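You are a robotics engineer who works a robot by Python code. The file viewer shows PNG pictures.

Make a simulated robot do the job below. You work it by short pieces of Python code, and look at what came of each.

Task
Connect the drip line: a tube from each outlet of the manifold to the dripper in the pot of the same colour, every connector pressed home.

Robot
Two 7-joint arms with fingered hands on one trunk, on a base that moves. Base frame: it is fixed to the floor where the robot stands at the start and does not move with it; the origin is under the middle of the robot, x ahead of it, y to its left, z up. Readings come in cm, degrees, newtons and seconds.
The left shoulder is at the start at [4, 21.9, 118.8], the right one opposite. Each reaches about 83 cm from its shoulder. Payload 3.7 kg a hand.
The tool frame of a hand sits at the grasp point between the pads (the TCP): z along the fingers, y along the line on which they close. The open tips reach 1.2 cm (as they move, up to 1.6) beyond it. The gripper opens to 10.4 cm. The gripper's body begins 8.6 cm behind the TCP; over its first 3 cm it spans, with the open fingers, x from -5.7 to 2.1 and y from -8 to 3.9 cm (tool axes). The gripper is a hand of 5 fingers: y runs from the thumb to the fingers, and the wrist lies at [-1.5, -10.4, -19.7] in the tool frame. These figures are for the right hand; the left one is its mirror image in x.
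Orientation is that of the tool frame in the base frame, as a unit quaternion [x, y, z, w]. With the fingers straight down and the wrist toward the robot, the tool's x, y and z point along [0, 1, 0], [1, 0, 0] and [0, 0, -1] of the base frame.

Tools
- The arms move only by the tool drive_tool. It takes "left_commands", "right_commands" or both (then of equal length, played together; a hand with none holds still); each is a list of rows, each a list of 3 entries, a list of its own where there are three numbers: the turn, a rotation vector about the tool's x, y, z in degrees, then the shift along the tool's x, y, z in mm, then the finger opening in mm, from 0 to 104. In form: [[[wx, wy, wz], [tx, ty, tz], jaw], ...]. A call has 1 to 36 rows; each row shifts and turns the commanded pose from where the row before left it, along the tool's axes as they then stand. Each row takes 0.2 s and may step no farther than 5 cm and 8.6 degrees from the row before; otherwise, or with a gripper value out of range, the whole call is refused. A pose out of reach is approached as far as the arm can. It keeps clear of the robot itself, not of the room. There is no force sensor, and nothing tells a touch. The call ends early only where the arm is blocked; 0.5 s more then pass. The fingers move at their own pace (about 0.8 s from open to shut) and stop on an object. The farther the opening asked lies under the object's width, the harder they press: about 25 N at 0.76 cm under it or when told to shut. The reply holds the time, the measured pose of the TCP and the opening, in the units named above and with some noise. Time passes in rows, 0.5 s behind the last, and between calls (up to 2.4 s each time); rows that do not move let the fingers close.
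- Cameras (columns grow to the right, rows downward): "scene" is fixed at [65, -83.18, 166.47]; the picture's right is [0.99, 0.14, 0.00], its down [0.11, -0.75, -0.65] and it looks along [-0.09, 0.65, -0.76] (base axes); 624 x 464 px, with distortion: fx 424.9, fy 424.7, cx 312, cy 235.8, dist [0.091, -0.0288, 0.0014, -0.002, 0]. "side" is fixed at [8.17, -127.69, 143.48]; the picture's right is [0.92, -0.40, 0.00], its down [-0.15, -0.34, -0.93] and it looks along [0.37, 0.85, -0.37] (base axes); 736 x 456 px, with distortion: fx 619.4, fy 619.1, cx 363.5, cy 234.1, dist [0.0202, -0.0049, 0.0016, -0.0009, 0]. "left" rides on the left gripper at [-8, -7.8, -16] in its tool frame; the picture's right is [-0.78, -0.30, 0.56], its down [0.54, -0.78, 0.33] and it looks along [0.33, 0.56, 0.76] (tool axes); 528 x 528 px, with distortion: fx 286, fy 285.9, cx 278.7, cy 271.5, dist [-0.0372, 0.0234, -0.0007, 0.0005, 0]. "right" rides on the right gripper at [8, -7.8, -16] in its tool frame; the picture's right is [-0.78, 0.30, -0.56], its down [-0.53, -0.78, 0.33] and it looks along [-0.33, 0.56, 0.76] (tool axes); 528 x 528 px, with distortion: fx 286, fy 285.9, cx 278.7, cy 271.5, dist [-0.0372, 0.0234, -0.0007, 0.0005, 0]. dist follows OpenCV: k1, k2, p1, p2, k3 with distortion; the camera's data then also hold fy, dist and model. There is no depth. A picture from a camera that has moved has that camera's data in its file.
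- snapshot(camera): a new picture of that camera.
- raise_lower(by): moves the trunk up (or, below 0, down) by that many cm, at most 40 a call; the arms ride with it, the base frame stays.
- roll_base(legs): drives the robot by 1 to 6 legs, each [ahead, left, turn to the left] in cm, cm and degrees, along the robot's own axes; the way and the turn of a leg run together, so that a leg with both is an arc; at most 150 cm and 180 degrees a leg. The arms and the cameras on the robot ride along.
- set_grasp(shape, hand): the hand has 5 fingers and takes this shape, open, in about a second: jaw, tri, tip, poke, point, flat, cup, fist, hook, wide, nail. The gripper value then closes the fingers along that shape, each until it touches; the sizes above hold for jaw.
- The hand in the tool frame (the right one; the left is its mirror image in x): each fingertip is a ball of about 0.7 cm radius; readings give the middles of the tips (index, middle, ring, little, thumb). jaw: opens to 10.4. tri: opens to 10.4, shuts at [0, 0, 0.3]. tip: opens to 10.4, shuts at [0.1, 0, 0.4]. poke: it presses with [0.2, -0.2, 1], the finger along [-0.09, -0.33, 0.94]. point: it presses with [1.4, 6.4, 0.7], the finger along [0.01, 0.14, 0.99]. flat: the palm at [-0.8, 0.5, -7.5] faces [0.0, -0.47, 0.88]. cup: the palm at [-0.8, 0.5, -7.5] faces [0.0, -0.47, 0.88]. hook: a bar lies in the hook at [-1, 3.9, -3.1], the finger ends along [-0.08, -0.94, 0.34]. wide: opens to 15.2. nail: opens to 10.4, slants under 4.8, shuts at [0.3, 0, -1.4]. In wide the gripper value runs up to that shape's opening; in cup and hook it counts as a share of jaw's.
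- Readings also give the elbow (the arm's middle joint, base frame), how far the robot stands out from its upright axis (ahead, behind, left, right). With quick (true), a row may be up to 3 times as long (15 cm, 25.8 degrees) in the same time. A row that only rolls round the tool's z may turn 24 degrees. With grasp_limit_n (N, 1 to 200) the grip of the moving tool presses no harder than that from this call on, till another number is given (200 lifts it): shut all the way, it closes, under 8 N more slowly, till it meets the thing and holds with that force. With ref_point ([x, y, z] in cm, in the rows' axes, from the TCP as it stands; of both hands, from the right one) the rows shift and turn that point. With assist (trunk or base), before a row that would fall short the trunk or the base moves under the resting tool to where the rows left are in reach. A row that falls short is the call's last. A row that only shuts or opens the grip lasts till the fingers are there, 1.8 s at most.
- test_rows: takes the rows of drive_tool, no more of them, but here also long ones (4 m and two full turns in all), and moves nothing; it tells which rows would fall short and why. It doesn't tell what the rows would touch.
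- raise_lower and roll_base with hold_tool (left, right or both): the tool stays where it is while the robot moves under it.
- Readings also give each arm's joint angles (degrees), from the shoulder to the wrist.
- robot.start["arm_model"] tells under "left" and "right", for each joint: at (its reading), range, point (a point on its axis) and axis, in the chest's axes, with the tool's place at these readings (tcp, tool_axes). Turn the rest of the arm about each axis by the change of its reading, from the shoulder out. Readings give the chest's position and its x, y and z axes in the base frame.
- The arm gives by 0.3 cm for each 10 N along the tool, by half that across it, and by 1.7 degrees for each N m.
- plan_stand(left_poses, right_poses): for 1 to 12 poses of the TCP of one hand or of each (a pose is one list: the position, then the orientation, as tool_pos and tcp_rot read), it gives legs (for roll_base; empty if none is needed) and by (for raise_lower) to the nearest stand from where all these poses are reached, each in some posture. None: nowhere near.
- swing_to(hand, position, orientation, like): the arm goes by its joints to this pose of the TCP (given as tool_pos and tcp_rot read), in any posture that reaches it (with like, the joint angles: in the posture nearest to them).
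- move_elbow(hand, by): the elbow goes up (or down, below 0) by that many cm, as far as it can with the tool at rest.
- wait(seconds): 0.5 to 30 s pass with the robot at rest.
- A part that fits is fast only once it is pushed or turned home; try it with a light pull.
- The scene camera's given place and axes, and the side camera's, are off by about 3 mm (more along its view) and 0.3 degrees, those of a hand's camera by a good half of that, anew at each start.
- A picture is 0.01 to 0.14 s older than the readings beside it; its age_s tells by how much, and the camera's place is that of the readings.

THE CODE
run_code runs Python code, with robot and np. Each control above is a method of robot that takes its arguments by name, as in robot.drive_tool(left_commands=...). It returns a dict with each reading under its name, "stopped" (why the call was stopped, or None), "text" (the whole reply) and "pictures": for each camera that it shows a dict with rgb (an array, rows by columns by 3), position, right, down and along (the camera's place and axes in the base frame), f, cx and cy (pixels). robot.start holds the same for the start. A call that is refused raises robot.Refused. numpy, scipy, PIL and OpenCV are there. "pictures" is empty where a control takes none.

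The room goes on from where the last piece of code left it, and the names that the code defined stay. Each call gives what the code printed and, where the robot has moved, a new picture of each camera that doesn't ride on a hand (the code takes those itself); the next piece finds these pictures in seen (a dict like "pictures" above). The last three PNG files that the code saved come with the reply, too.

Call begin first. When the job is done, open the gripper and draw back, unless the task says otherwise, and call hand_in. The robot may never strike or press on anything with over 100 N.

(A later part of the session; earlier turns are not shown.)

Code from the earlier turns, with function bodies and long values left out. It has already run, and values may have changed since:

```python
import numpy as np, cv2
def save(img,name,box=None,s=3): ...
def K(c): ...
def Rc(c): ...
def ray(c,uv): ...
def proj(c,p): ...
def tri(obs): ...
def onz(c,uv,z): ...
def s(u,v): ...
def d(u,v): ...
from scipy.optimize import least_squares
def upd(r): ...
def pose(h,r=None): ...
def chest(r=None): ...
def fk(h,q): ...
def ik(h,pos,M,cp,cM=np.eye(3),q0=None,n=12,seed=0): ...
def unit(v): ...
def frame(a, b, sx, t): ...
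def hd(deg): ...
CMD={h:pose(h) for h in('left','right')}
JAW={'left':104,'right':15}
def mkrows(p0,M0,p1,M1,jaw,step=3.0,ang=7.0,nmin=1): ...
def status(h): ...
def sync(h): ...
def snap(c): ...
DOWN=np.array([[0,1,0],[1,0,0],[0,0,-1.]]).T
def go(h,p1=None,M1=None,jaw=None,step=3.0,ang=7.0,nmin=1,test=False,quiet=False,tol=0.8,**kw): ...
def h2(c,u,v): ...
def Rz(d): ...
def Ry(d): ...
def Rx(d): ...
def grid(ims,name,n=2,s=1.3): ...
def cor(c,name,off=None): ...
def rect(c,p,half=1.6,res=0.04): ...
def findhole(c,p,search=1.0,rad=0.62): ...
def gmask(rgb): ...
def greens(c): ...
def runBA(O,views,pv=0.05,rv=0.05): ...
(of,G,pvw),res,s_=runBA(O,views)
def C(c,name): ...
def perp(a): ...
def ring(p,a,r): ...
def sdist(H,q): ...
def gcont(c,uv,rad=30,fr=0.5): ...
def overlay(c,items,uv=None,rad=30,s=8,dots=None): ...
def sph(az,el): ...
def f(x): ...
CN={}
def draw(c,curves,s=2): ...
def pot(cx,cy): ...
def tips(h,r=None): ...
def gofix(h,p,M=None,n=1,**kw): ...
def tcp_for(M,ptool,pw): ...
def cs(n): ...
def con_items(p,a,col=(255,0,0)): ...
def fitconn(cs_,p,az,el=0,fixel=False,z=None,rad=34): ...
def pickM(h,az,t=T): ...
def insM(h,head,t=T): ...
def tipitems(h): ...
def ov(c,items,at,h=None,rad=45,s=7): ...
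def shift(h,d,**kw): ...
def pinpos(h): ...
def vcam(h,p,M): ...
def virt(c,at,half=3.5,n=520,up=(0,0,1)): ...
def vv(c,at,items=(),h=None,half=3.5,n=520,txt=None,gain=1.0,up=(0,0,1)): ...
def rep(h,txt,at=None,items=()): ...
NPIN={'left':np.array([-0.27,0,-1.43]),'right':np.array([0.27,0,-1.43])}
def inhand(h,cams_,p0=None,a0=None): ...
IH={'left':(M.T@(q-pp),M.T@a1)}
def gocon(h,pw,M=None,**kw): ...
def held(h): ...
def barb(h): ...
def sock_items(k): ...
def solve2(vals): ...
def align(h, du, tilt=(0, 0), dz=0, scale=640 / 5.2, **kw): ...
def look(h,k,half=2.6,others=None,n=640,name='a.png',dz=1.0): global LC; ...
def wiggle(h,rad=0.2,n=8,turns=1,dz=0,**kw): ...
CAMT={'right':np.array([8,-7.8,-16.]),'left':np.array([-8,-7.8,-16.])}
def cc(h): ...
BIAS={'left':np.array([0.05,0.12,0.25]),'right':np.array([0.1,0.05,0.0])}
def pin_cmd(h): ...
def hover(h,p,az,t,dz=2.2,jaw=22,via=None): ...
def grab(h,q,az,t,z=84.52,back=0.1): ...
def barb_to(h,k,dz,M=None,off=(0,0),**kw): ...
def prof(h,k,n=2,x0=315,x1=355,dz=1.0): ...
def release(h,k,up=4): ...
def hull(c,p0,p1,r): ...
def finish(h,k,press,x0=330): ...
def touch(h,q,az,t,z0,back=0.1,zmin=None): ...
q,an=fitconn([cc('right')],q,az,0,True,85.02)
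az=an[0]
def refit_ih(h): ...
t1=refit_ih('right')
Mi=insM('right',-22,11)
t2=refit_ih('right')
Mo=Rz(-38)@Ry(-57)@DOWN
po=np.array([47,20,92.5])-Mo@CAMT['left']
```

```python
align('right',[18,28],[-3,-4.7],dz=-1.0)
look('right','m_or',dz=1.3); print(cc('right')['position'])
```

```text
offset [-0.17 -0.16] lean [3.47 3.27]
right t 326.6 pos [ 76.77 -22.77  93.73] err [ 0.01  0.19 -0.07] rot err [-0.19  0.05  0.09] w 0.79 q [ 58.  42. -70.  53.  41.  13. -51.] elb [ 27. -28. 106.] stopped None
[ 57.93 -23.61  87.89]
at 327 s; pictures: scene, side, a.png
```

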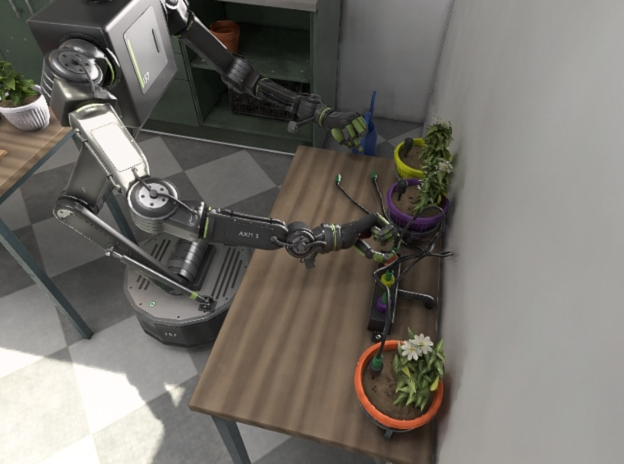

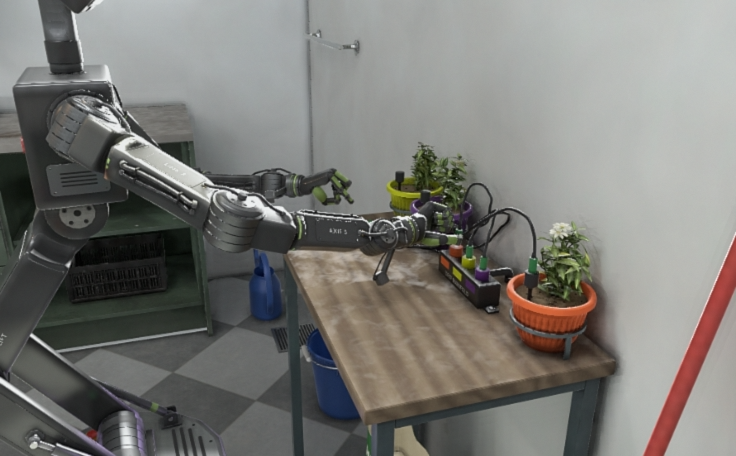

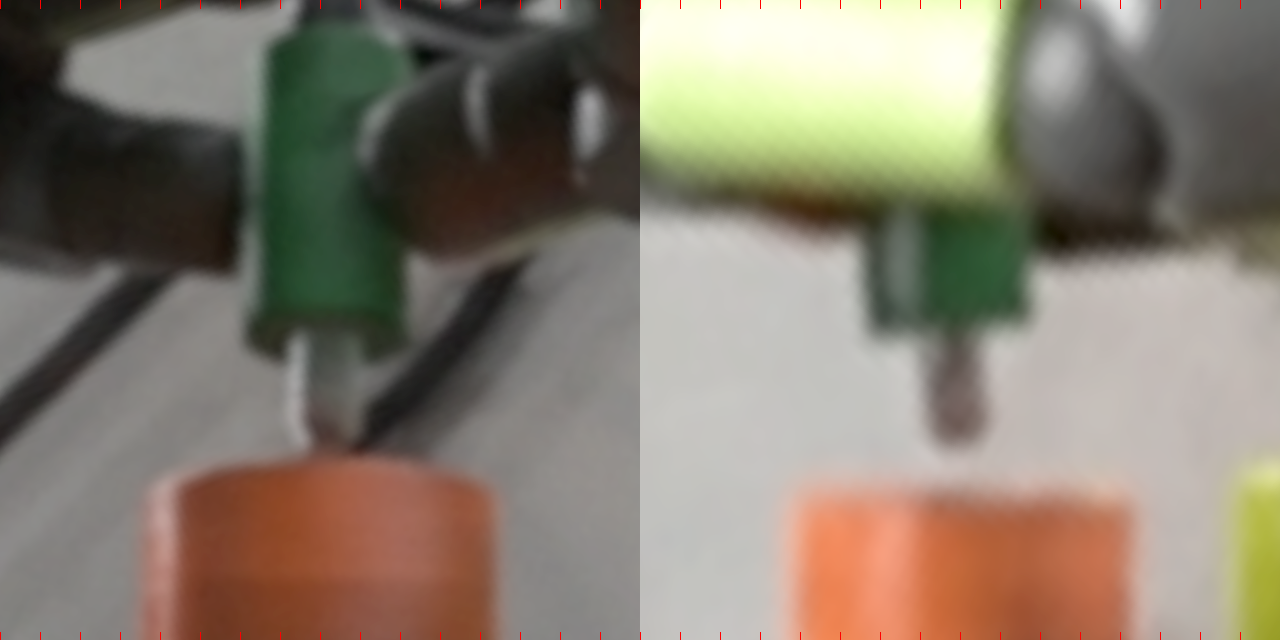

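```python
align('right',[5,-4],[0,0],dz=0)
z_start=CMD['right'][0][2]
shift('right',[0,0,-0.75],step=.2)
shift('right',[-0.08,0,0],quiet=True)
wiggle('right',0.15,dz=-0.55,turns=2)
look('right','m_or',name='a.png')
wiggle('right',0.18,dz=-0.4,turns=2)
look('right','m_or',name='b.png')
```

```text
offset [ 0.06 -0.04] lean [0. 0.]
right t 327.1 pos [ 76.78 -22.68  93.83] err [0.08 0.24 0.03] rot err [-0.13 -0.04 -0.01] w 0.79 q [ 58.  42. -69.  54.  41.  13. -51.] elb [ 27. -28. 106.] stopped None
right t 328.4 pos [ 76.82 -22.77  93.14] err [0.12 0.15 0.09] rot err [-0.19  0.05  0.09] w 0.77 q [ 58.  41. -70.  52.  40.  14. -51.] elb [ 27. -28. 106.] stopped None
right t 332.9 pos [ 76.72 -22.8   92.9 ] err [0.1  0.12 0.4 ] rot err [-0.16 -0.2  -0.02] w 0.73 q [ 57.  40. -70.  51.  40.  15. -50.] elb [ 27. -27. 106.] stopped None
right t 336.8 pos [ 76.7  -22.84  92.81] err [0.08 0.08 0.71] rot err [ 0.   -0.23 -0.03] w 0.74 q [ 57.  40. -70.  51.  39.  15. -50.] elb [ 27. -27. 106.] stopped None
at 337 s; pictures: scene, side, a.png, b.png
```

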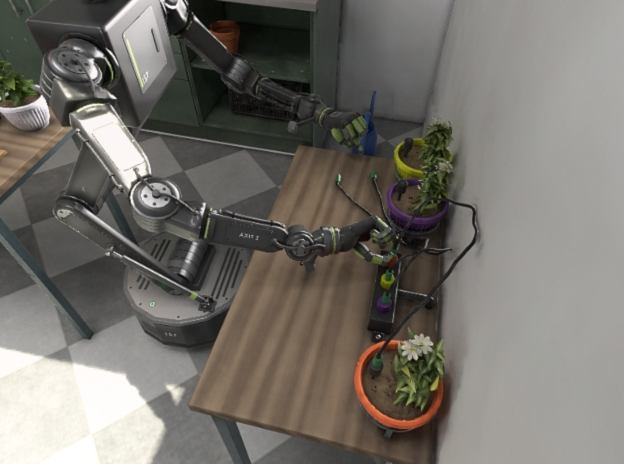

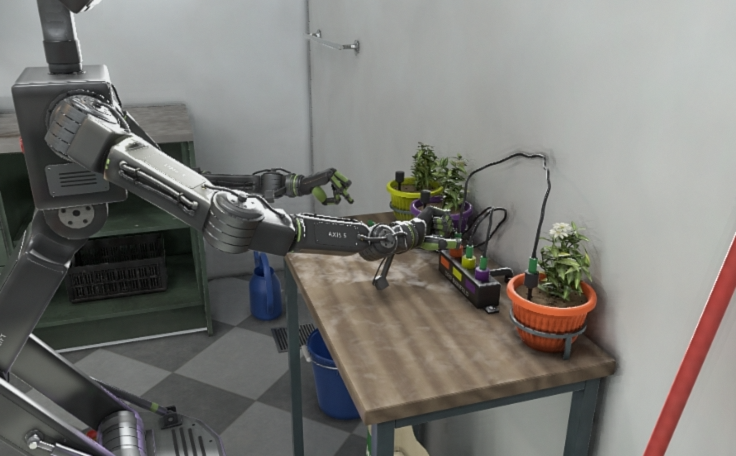

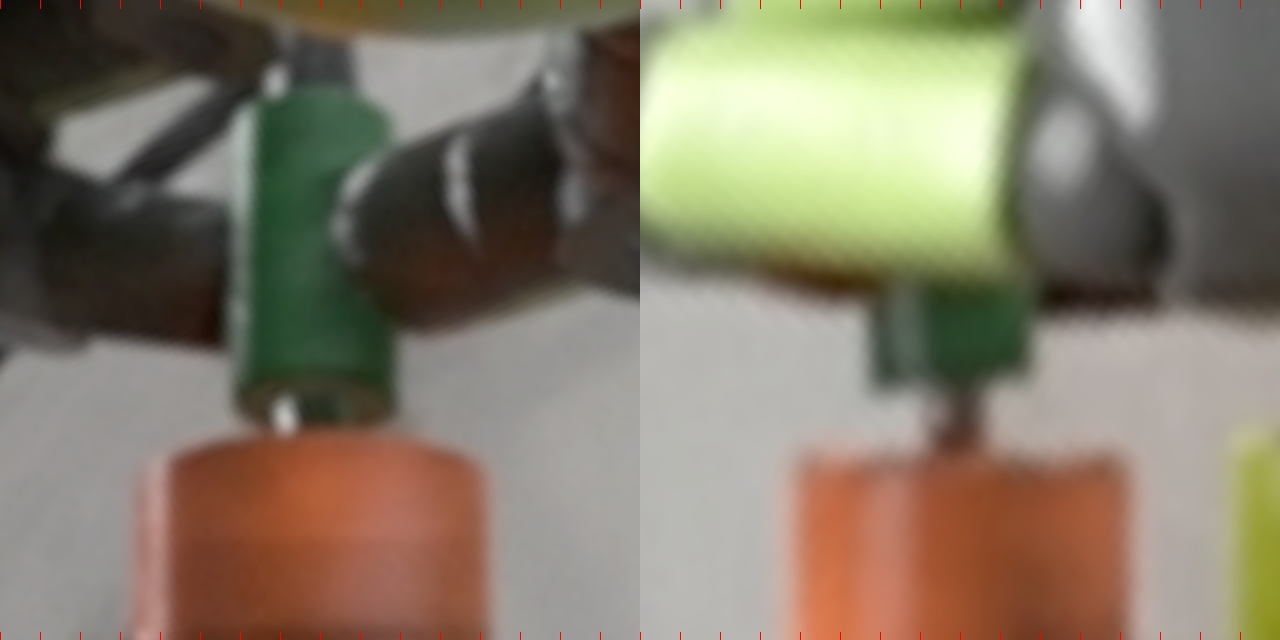

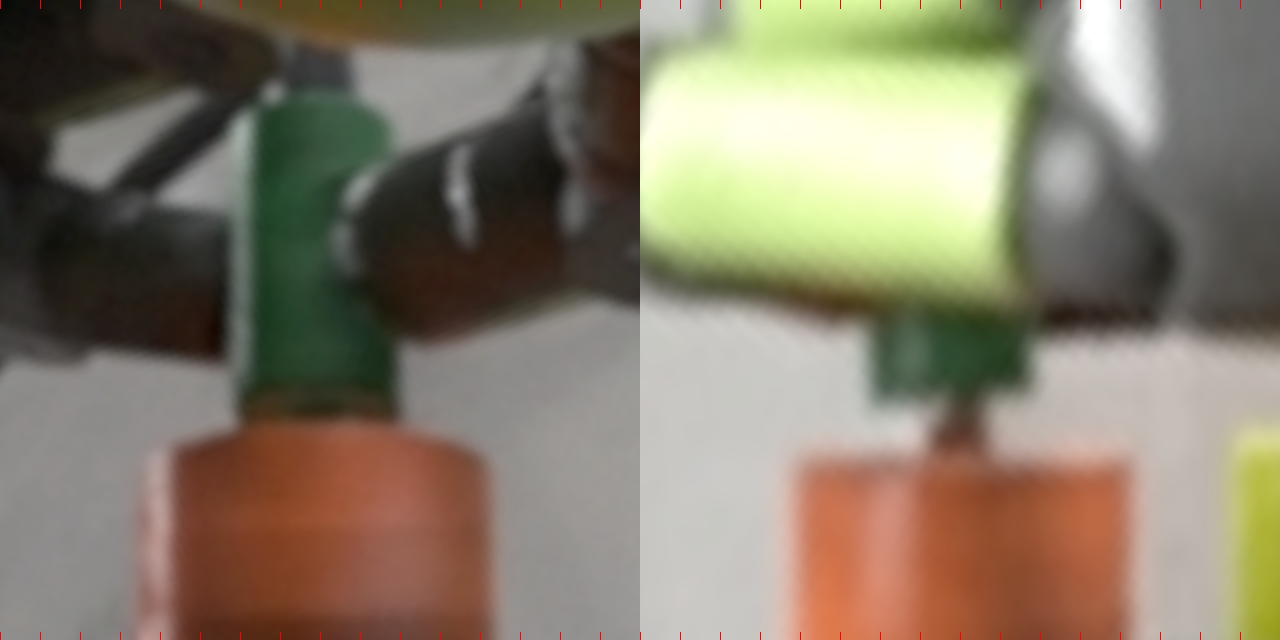

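```python
align('right',[0,-15],[0,0],dz=0)
wiggle('right',0.25,dz=0,turns=2)
look('right','m_or',name='a.png')
wiggle('right',0.22,dz=-0.25,turns=1)
look('right','m_or',name='b.png')
```

```text
offset [0.14 0.01] lean [0. 0.]
right t 337.2 pos [ 76.65 -22.82  92.81] err [0.17 0.11 0.71] rot err [ 0.   -0.23 -0.03] w 0.73 q [ 57.  40. -69.  51.  39.  15. -50.] elb [ 27. -27. 106.] stopped None
right t 341.2 pos [ 76.63 -22.68  92.63] err [0.15 0.25 0.53] rot err [-0.04 -0.06  0.06] w 0.71 q [ 57.  40. -69.  51.  39.  15. -50.] elb [ 27. -27. 106.] stopped None
right t 343.4 pos [ 76.53 -22.69  92.4 ] err [0.05 0.24 0.55] rot err [ 0.08 -0.24 -0.12] w 0.71 q [ 56.  40. -69.  51.  38.  15. -50.] elb [ 27. -27. 105.] stopped None
at 343 s; pictures: scene, side, a.png, b.png
```

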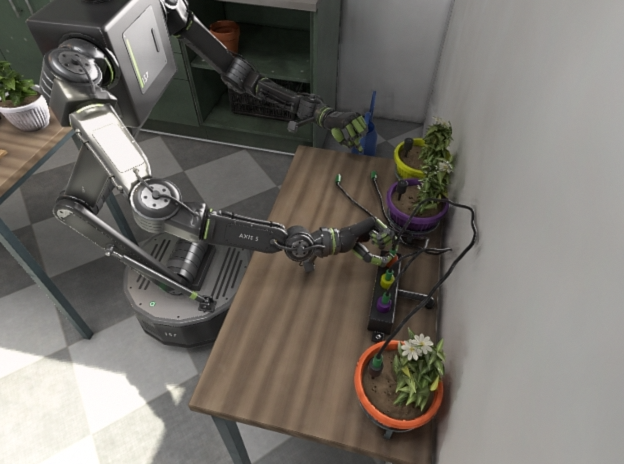

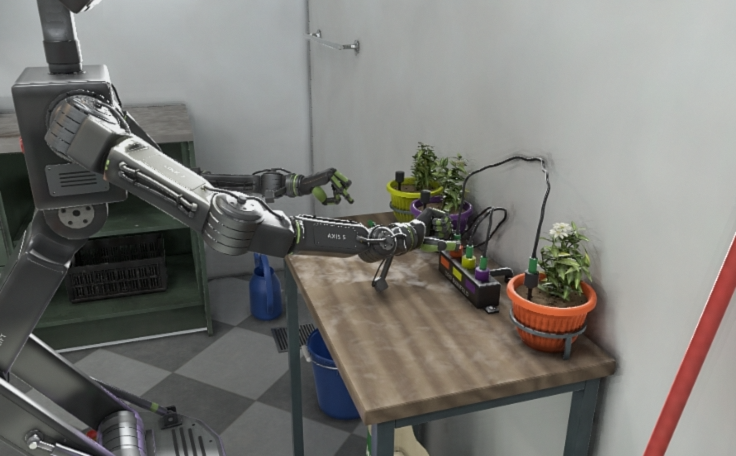

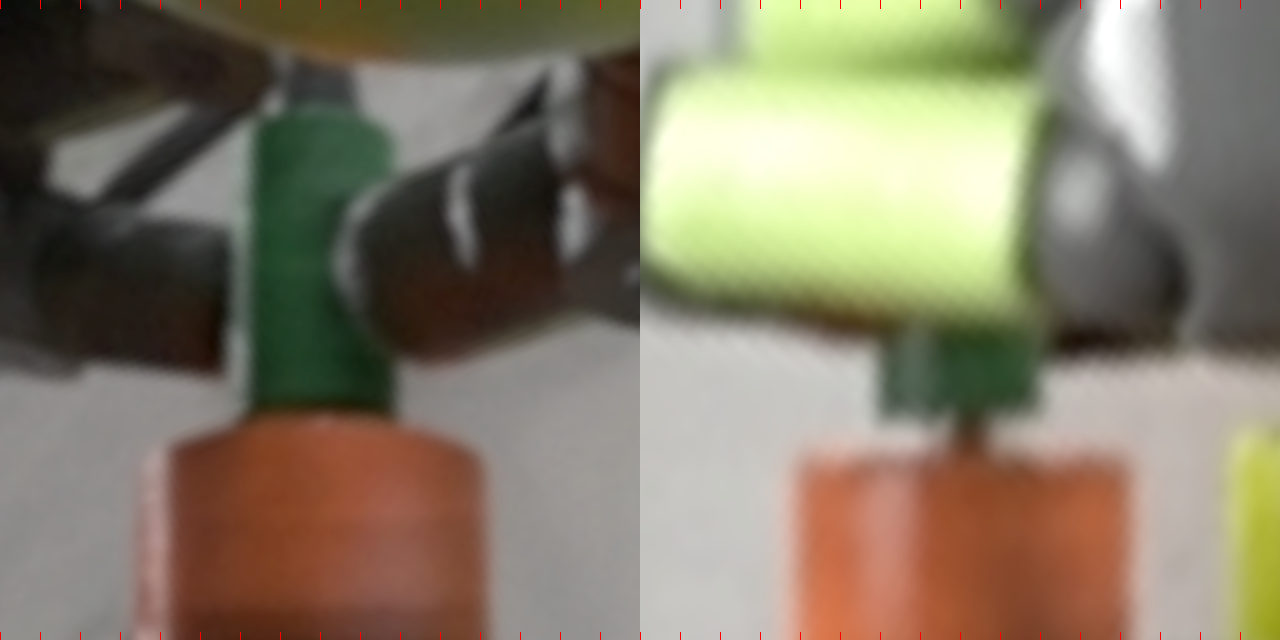

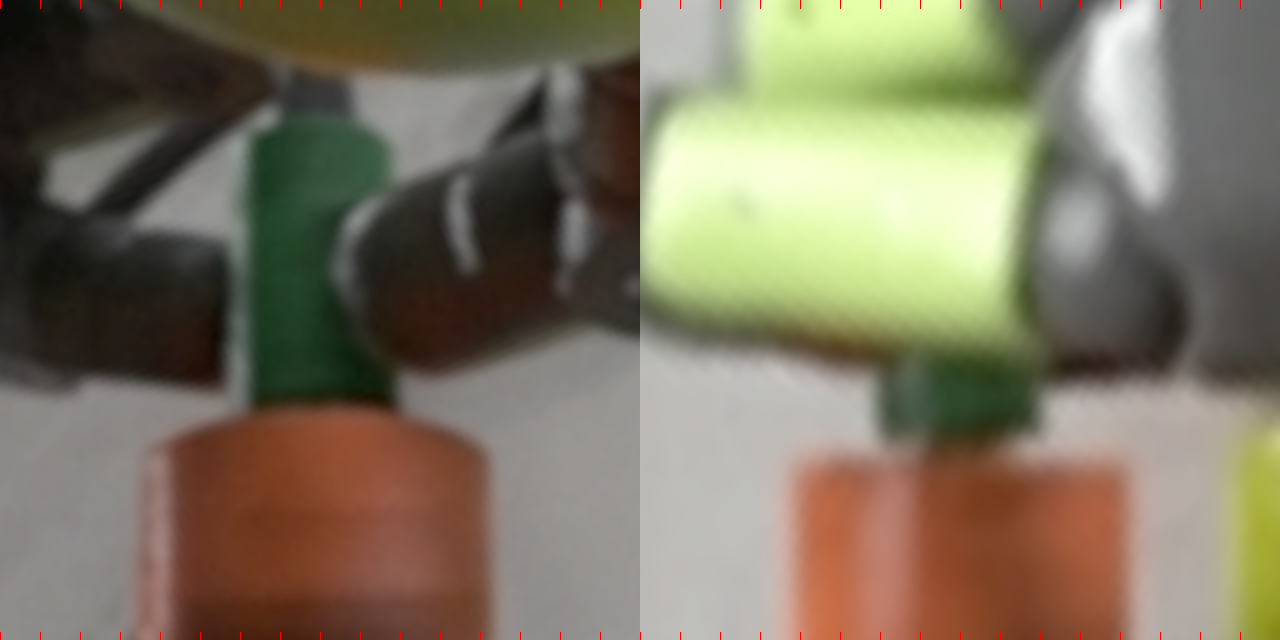

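```python
prof('right','m_or',x0=280,x1=320)
wiggle('right',0.22,dz=-0.2,turns=2); prof('right','m_or',x0=280,x1=320)
look('right','m_or',name='a.png')
wiggle('right',0.15,dz=-0.1,turns=1); prof('right','m_or',x0=280,x1=320)
look('right','m_or',name='b.png'); print(z_start-CMD['right'][0][2],cs('right')['position'])
```

```text
top 178 bot 456 len 278
right t 347.2 pos [ 76.49 -22.73  92.16] err [0.01 0.2  0.51] rot err [-0.01 -0.3  -0.05] w 0.76 q [ 56.  40. -69.  50.  38.  15. -50.] elb [ 27. -27. 105.] stopped None
top 194 bot 459 len 265
right t 349.4 pos [ 76.47 -22.73  92.14] err [-0.01  0.2   0.59] rot err [ 0.06 -0.41  0.03] w 0.73 q [ 57.  40. -71.  50.  42.  16. -52.] elb [ 27. -28. 105.] stopped None
top 204 bot 471 len 267
2.25 [ 57.83 -23.36  86.35]
at 349 s; pictures: scene, side, a.png, b.png
```

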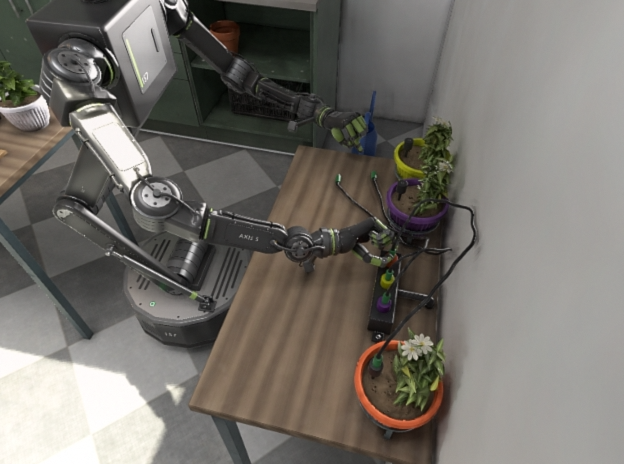

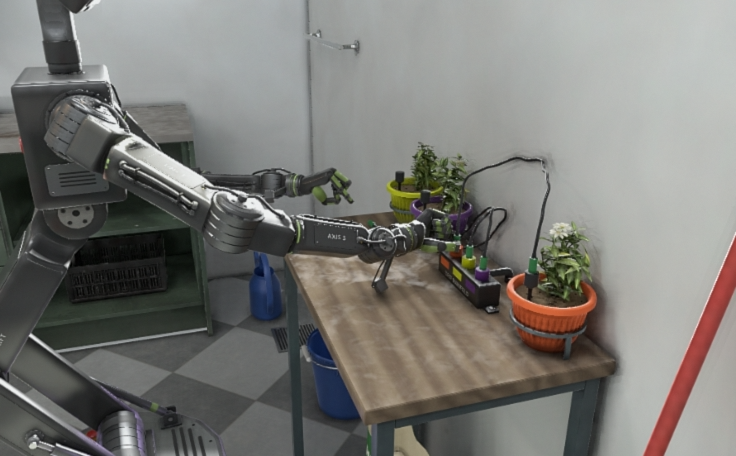

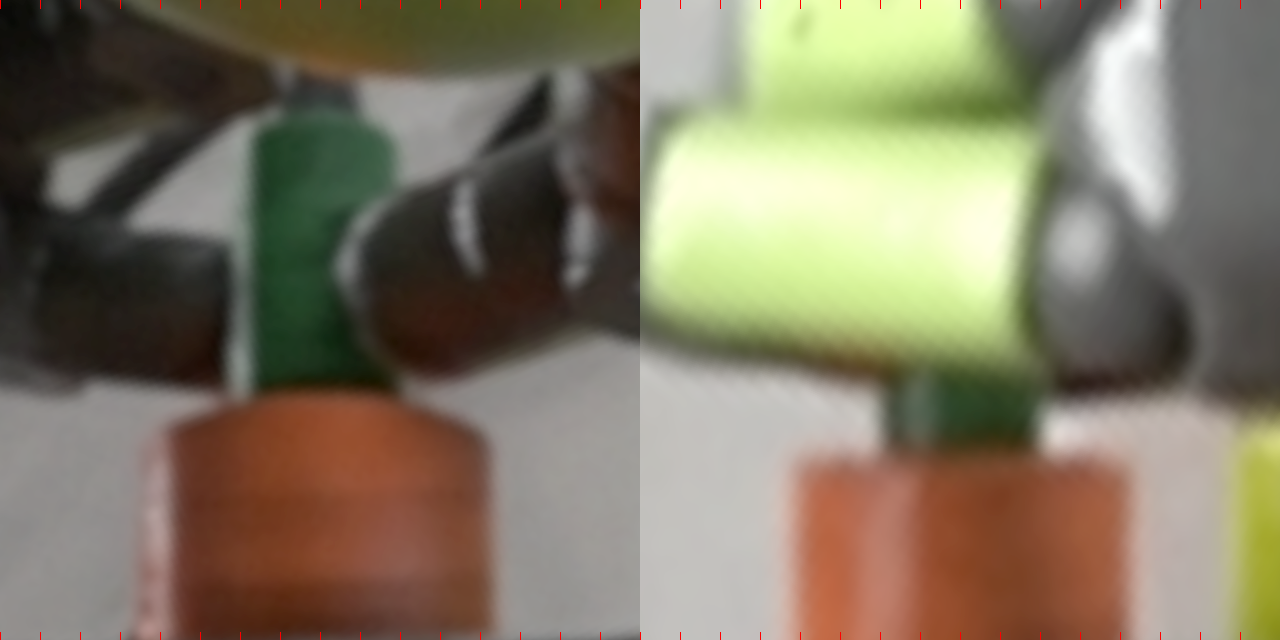

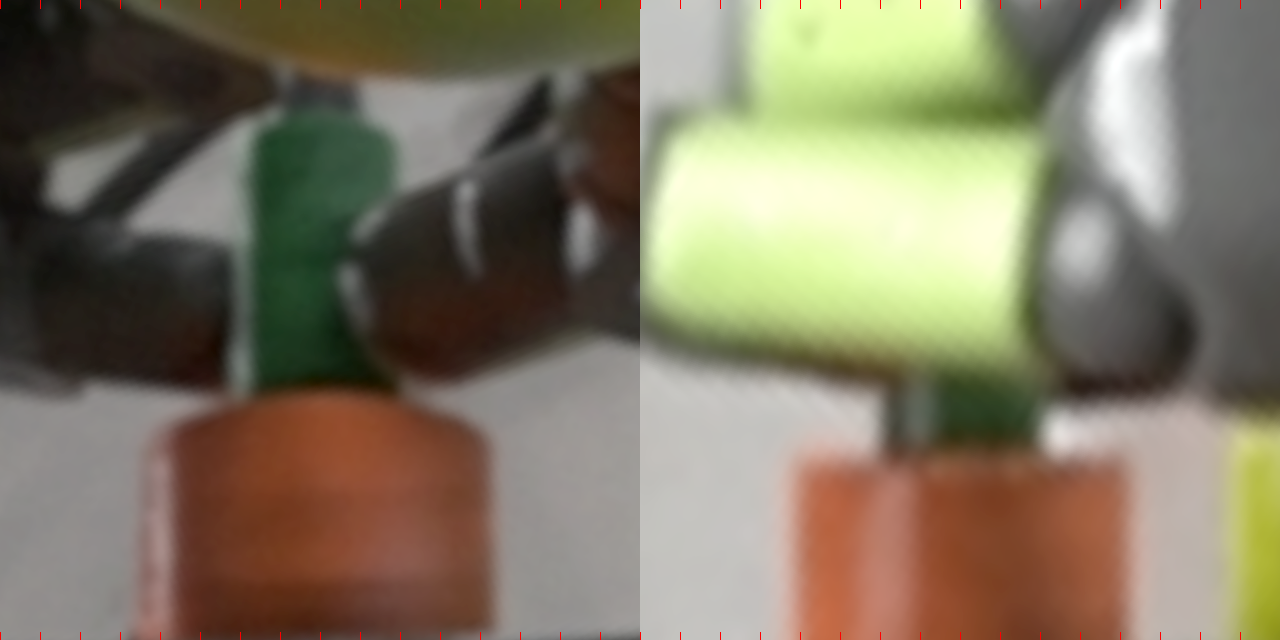

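```python
finish('right','m_or',0.65,280); release('right','m_or')
```

```text
right t 350.6 pos [ 76.42 -22.85  92.45] err [-0.06  0.08 -0.  ] rot err [-0.14  0.29  0.09] w 0.72 q [ 57.  41. -70.  52.  42.  14. -52.] elb [ 26. -28. 106.] stopped None
top 119 bot 385 len 266
right t 351.9 pos [ 76.55 -22.76  92.35] err [0.07 0.17 0.8 ] rot err [-0.11 -0.37 -0.11] w 0.74 q [ 57.  40. -70.  50.  41.  16. -52.] elb [ 27. -27. 105.] stopped None
Traceback (most recent call last):
  File "code66", line 2, in <module>
    finish('right','m_or',0.65,280); release('right','m_or')
    ~~~~~~^^^^^^^^^^^^^^^^^^^^^^^^^
  File "code55", line 4, in finish
    shift(h,[0,0,-0.9],step=.2); prof(h,k,x0=x0,x1=x0+40)
    ~~~~~^^^^^^^^^^^^^^^^^^^^^^
  File "code20", line 2, in shift
    def shift(h,d,**kw): return go(h,CMD[h][0]+np.array(d,float),**kw)
                                ~~^^^^^^^^^^^^^^^^^^^^^^^^^^^^^^^^^^^^
  File "code7", line 17, in go
    if np.linalg.norm(pose(h)[0]-p1)>tol: raise RuntimeError('off target '+r['text'])
                                          ^^^^^^^^^^^^^^^^^^^^^^^^^^^^^^^^^^^^^^^^^^^
RuntimeError: off target clock: 351.9
left_tool_pos: [65.75, 15.87, 90.69]
left_tcp_rot: [0.79, 0.385, 0.21, 0.428]
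left_width: 0.02
left_shape: poke
left_fingertips: [[-0.22, 0.14, 0.25], [0.85, -0.4, -4.63], [2.47, -0.77, -5.53], [3.62, -0.88, -6.14], [-0.58, -0.28, -4.07]]
left_joint angles: [31.4, 19.2, -39.4, 75.9, -33.0, 7.5, 66.4]
left_elbow: [23.52, 44.8, 93.77]
right_tool_pos: [76.55, -22.76, 92.35]
right_tcp_rot: [0.169, 0.739, -0.096, 0.645]
right_width: 0.74
right_shape: nail
right_fingertips: [[0.41, 0.91, -1.38], [-0.84, -0.16, -5.89], [-2.49, -0.39, -6.51], [-3.66, -0.51, -7.0], [0.37, -1.31, -1.59]]
right_joint angles: [57.0, 39.9, -70.4, 50.1, 41.3, 15.8, -51.7]
right_elbow: [26.87, -27.29, 105.46]
right joints allow a turn about the tool's z of: [60.0, -50.0]
trunk travel left (down, up): [-42.7, 4.5]
robot x, y, heading: [1.84, 13.64, -0.8]
stands out: [75.8, 32.6, 38.9, 47.9]
chest position: [1.85, 13.96, 118.89]
chest axes: [[0.9999, -0.017, -0.0007], [0.017, 0.9999, 0.0002], [0.0007, -0.0002, 1.0]]
at 352 s; pictures: scene, side, a.png
```

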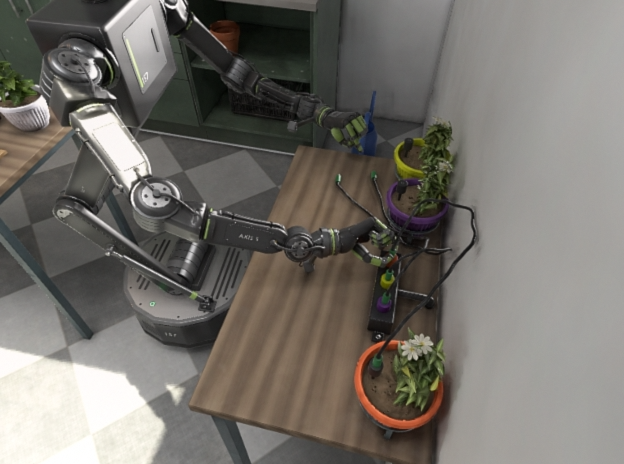

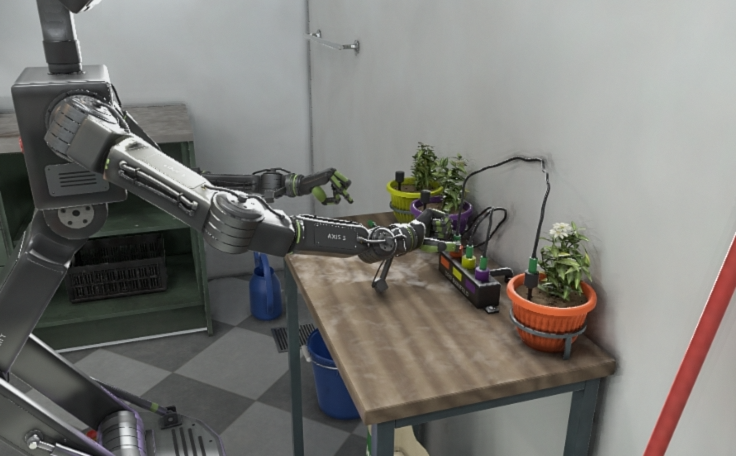

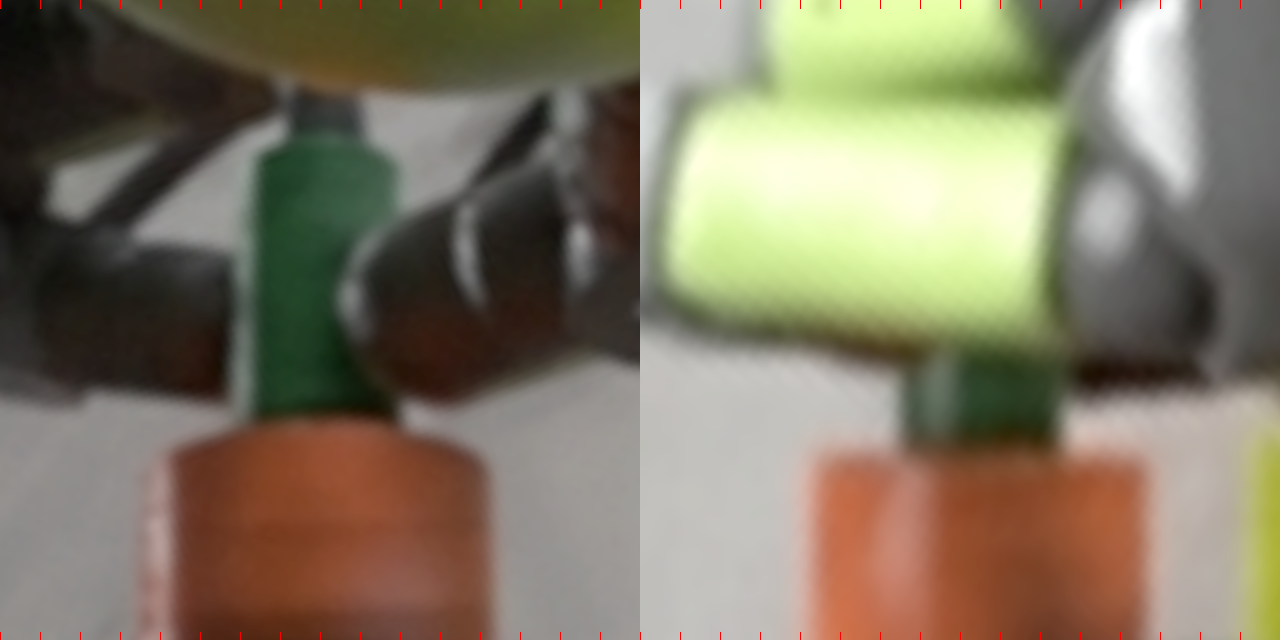

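```python
def finish(h,k,press,x0=330):
    shift(h,[0,0,press+0.3],step=.2); prof(h,k,x0=x0,x1=x0+40); look(h,k,name='a.png')
    shift(h,[0,0,-0.9],step=.2,tol=1.2); prof(h,k,x0=x0,x1=x0+40)
    shift(h,[0,0,0.55],step=.2)
shift('right',[0,0,0.65],step=.2); release('right','m_or')
```

```text
right t 353.1 pos [ 76.53 -22.76  92.4 ] err [0.05 0.17 0.2 ] rot err [-0.13 -0.04 -0.01] w 0.71 q [ 57.  41. -70.  51.  41.  15. -52.] elb [ 27. -28. 106.] stopped None
right t 354.8 pos [ 76.57 -22.8   92.31] err [0.09 0.13 0.11] rot err [-0.13 -0.04 -0.01] w 2.46 q [ 57.  40. -70.  51.  41.  15. -52.] elb [ 27. -28. 106.] stopped None
right t 356.1 pos [ 74.3  -21.94  92.96] err [0.15 0.08 0.06] rot err [-0.13 -0.04 -0.01] w 2.45 q [ 49.  44. -59.  63.  43.   8. -60.] elb [ 24. -29. 104.] stopped None
right t 357.7 pos [ 69.56 -20.2   96.93] err [0.07 0.01 0.03] rot err [-0.13 -0.04 -0.01] w 2.45 q [ 33.  46. -35.  84.  38.  -7. -66.] elb [ 19. -30. 101.] stopped None
at 358 s; pictures: scene, side, b.png
```

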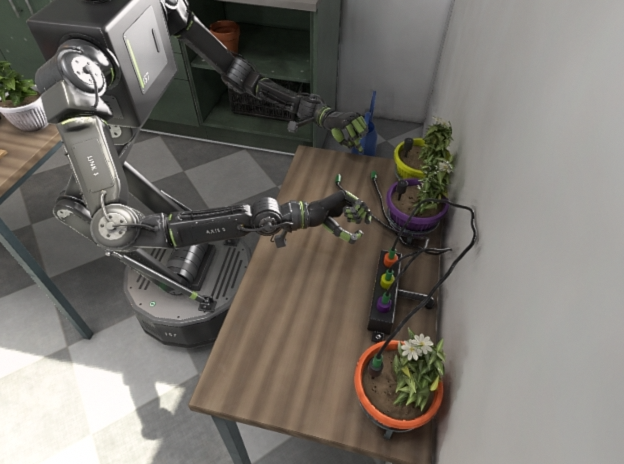

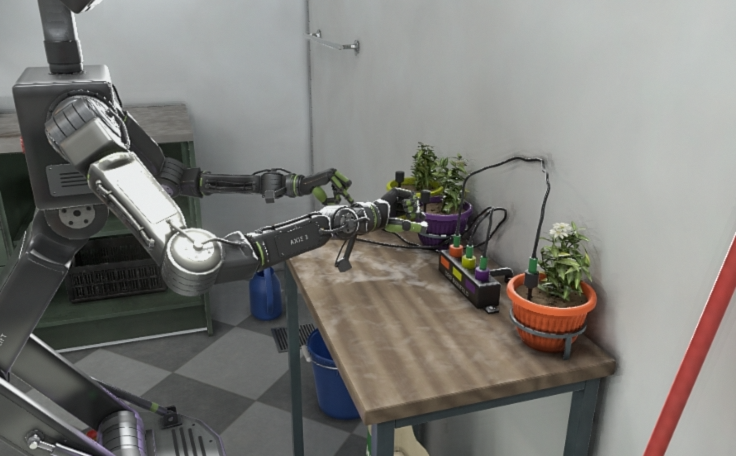

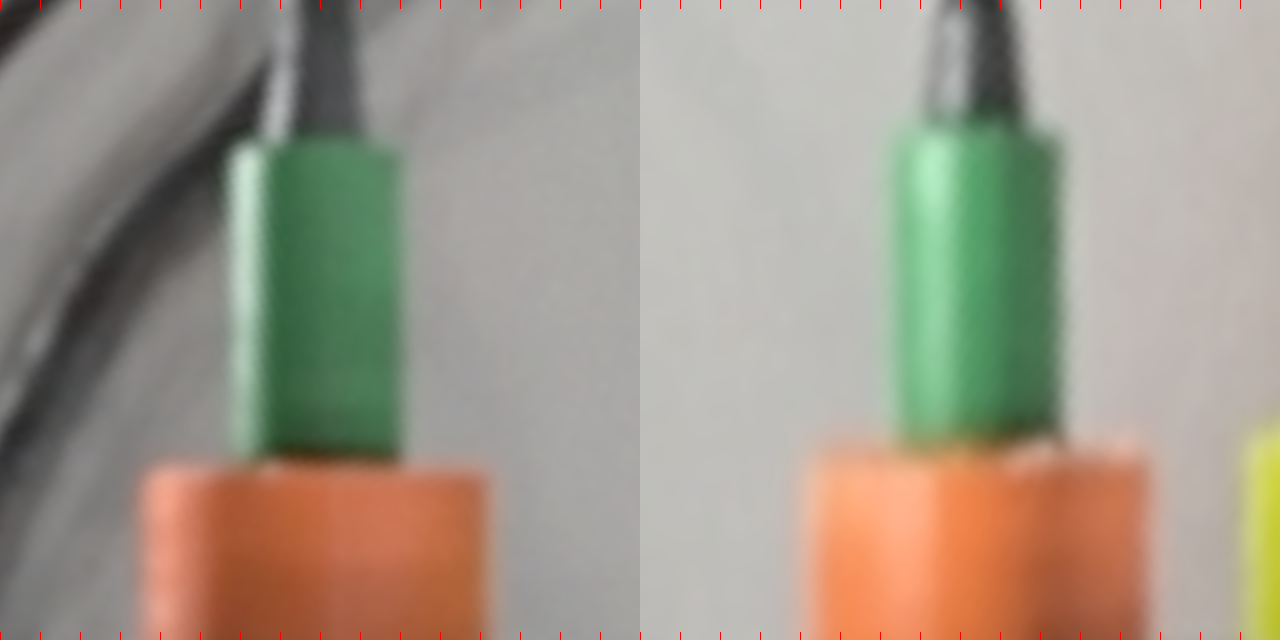

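```python
Mo=Rz(-40)@Ry(-57)@DOWN; po=np.array([55,31,99.2])-Mo@CAMT['left']
print(po,proj(vcam('left',po,Mo),G['d_pu']),proj(vcam('left',po,Mo),G['d_ye']))
go('left',[66,20,97]); 
if go('left',po,Mo,test=True): go('left',po,Mo)
go('right',[60,-12,103],step=2.5)
c2=cs('scene'); CN['Bl']=fitconn([c2,cs('left')][:1],CN['Bl'][0],CN['Bl'][1][0],0,True,85.05); print(CN['Bl'])
BIAS['right']=np.array([0.05,0.12,0.0])
q,az=hover('right',CN['Bl'][0],88,11)
```

```text
[73.68 25.77 97.03] [479.37 162.07] [374.48 233.65]
left t 358.7 pos [66.07 20.39 97.24] err [0.07 0.39 0.24] rot err [0.1  0.   0.12] w 0.02 q [ 40.  33. -48.  86. -26.   1.  75.] elb [25. 52. 99.] stopped None
every row is in reach
left fingertips at the last pose, as now bent (base frame): [[73.8, 25.5, 97.2], [71.1, 29.3, 99.5], [71.5, 31.0, 99.6], [71.7, 32.4, 99.9], [70.6, 27.7, 99.2]]
left t 359.9 pos [73.72 25.84 97.22] err [0.04 0.07 0.19] rot err [ 0.05  0.07 -0.08] w 0.02 q [ 49.  28. -45.  59. -28.  23.  77.] elb [ 29.  49. 101.] stopped None
right t 361.6 pos [ 60.04 -11.96 103.03] err [0.04 0.04 0.03] rot err [-0.13 -0.04 -0.01] w 2.45 q [ 16.  36. -14. 117.  20. -35. -61.] elb [ 14. -26.  94.] stopped None
(array([60.14,  9.55, 85.05]), array([110.01,  -0.  ]))
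every row is in reach
right fingertips at the last pose, as now bent (base frame): [[62.1, 9.4, 93.8], [59.7, 7.9, 97.0], [59.3, 6.1, 97.5], [59.2, 4.9, 97.8], [58.2, 9.6, 94.0]]
right t 365.9 pos [60.39  9.45 92.45] err [ 0.3   0.02 -0.14] rot err [-0.46 -0.47  0.16] w 2.12 q [ 44.   5. -32.  90.  14. -87.  39.] elb [ 29. -10.  97.] stopped None
right t 367.5 pos [60.11  9.62 85.63] err [ 0.02  0.19 -0.16] rot err [-0.29 -0.31  0.18] w 2.12 q [ 41.  10. -40.  85.  16. -76.  45.] elb [ 27. -13.  96.] stopped None
seen [60.3   8.85 85.06] [90.71  0.01] expected [60.09  9.43 85.05] 88
at 367 s; pictures: scene, side, a.png
```

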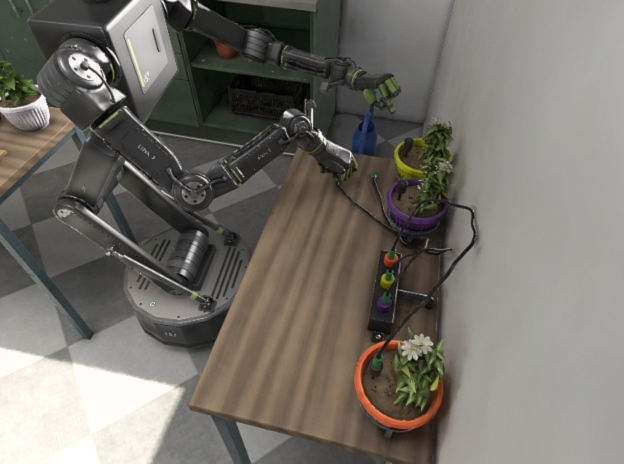

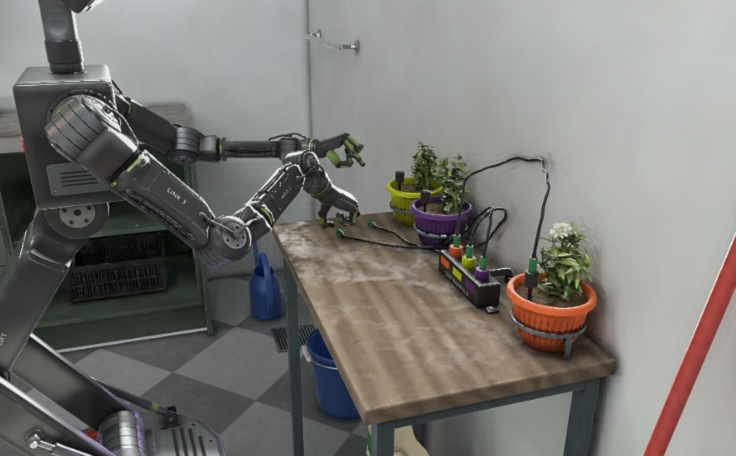

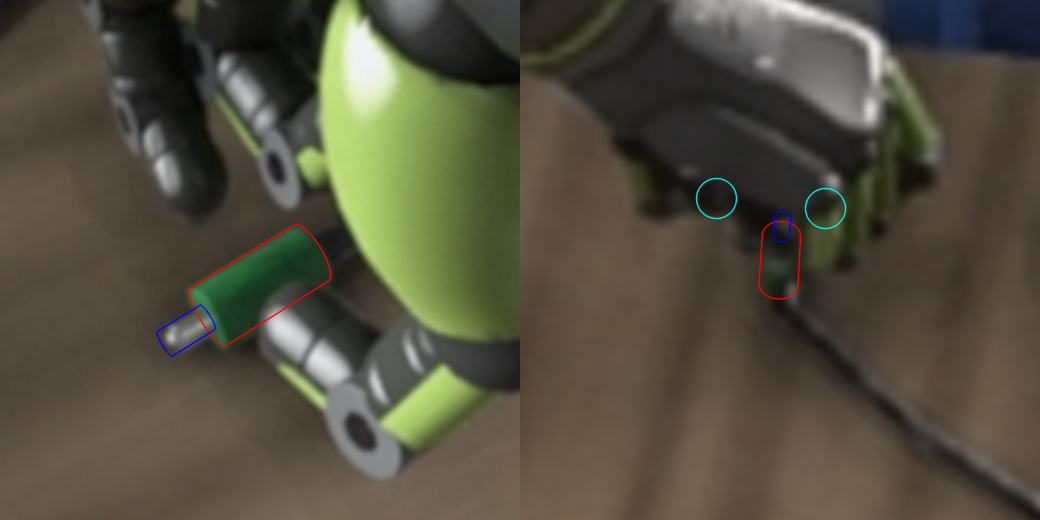

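```python
az=89.5
go('right',tcp_for(pickM('right',az,11),NPIN['right'],[q[0],q[1],85.6]),pickM('right',az,11),step=.8)
q,an=fitconn([cc('right')],q,az,0,True,85.08); print(q,an); az=(az+an[0])/2
grab('right',q,az,11,z=84.76,back=0.2)
```

```text
right t 368.4 pos [60.35  8.87 84.24] err [0.04 0.01 0.1 ] rot err [-0.29 -0.1  -0.16] w 2.12 q [ 40.  11. -40.  84.  17. -73.  43.] elb [ 27. -13.  96.] stopped None
[60.22  8.87 85.11] [90.56  0.01]
right t 370.1 pos [60.35  8.65 83.21] err [ 0.13 -0.03 -0.09] rot err [-0.29  0.02 -0.19] w 2.12 q [ 39.  11. -40.  83.  17. -72.  42.] elb [ 27. -13.  96.] stopped None
right t 371.4 pos [60.28  8.69 83.3 ] err [ 0.06  0.01 -0.  ] rot err [-0.29  0.02 -0.19] w 1.07 q [ 39.  11. -40.  83.  17. -72.  42.] elb [ 26. -13.  96.] stopped None
right t 372.1 pos [60.13  8.79 83.82] err [-0.09  0.11  0.02] rot err [-0.29  0.02 -0.19] w 0.87 q [ 40.  11. -40.  83.  18. -72.  42.] elb [ 26. -13.  96.] stopped None
right t 372.9 pos [60.14  8.74 83.79] err [-0.08  0.06 -0.01] rot err [-0.29  0.02 -0.19] w 0.87 q [ 40.  11. -40.  83.  18. -72.  42.] elb [ 26. -13.  96.] stopped None
right t 373.6 pos [60.39  8.67 83.81] err [ 0.17 -0.01  0.01] rot err [-0.29  0.02 -0.19] w 0.78 q [ 40.  11. -40.  83.  18. -72.  42.] elb [ 26. -13.  96.] stopped None
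right t 374.9 pos [60.31  8.76 86.36] err [0.09 0.08 0.06] rot err [-0.29  0.02 -0.19] w 0.76 q [ 42.  12. -40.  86.  19. -76.  43.] elb [ 27. -14.  97.] stopped None
(array([ 0.47,  0.  , -1.39]), array([ 0.98, -0.  ,  0.19])) [[0.49, 0.98, -1.31], [-0.82, -0.24, -5.85], [-2.53, -0.56, -6.56], [-3.71, -0.58, -7.16], [0.24, -1.36, -1.47]]
at 375 s; pictures: scene, side, a.png
```

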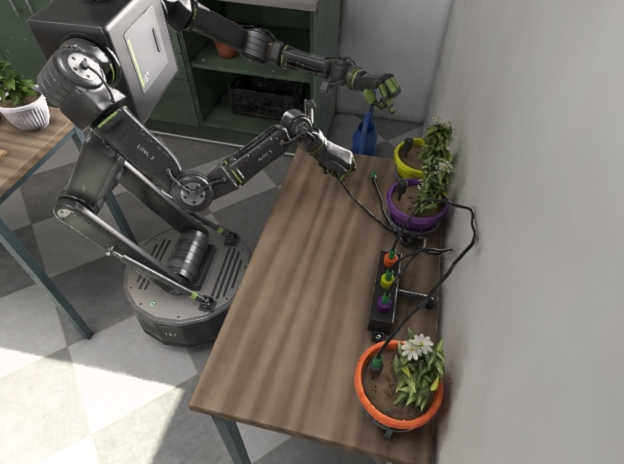

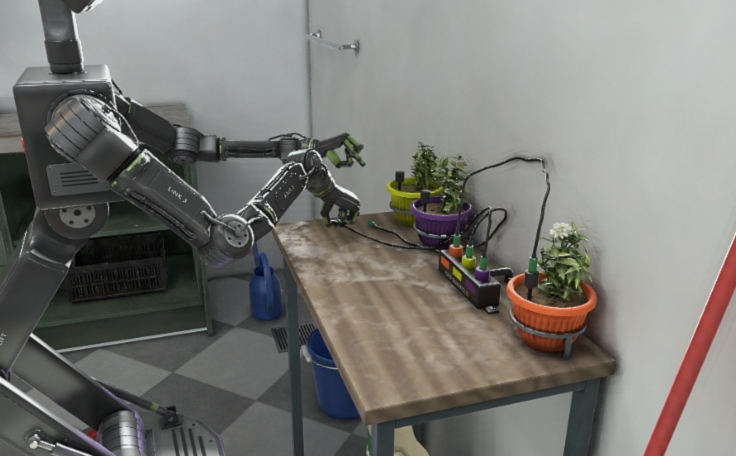

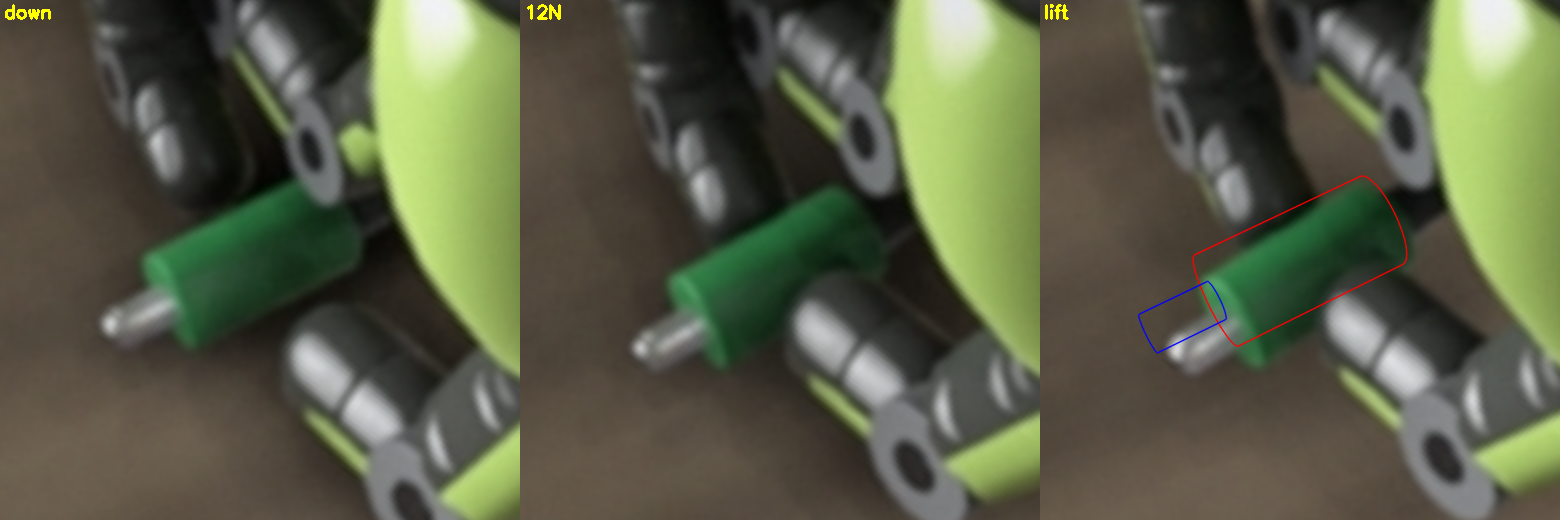

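```python
IH['right']=(np.array([0.4,-0.05,-1.45]),unit([0.98,0,0.15]))
gocon('right',[61,2,94],step=1.2)
gocon('right',[62,-3,102],step=1.5)
Mi=insM('right',-15,7)
if gocon('right',[66,-6,106],Mi,test=True): gocon('right',[66,-6,106],Mi,step=1.5,ang=5)
save(cc('right')['rgb'],'b.png',None,2)
save(cs('side')['rgb'],'a.png',(330,130,600,330),4)
```

```text
right t 377.0 pos [61.13  1.95 92.46] err [ 0.08  0.07 -0.04] rot err [-0.29  0.02 -0.19] w 0.75 q [ 46.  19. -34.  91.  28. -82.  37.] elb [ 28. -18.  99.] stopped None
right t 379.0 pos [ 62.09  -3.2  100.58] err [ 0.04 -0.08  0.08] rot err [-0.29  0.02 -0.19] w 0.75 q [ 54.  23. -28.  90.  36. -90.  32.] elb [ 30. -20. 103.] stopped None
every row is in reach
right fingertips at the last pose, as now bent (base frame): [[66.4, -4.8, 106.0], [61.9, -4.8, 107.7], [61.4, -5.0, 109.4], [60.9, -5.0, 110.7], [65.7, -7.0, 106.1]]
right t 384.7 pos [ 67.49  -6.26 106.26] err [0.04 0.08 0.04] rot err [ 0.21 -0.07  0.  ] w 0.74 q [ 54.  48. -58. 102.   9. -27. -27.] elb [ 24. -30. 107.] stopped None
at 385 s; pictures: scene, side, b.png, a.png
```

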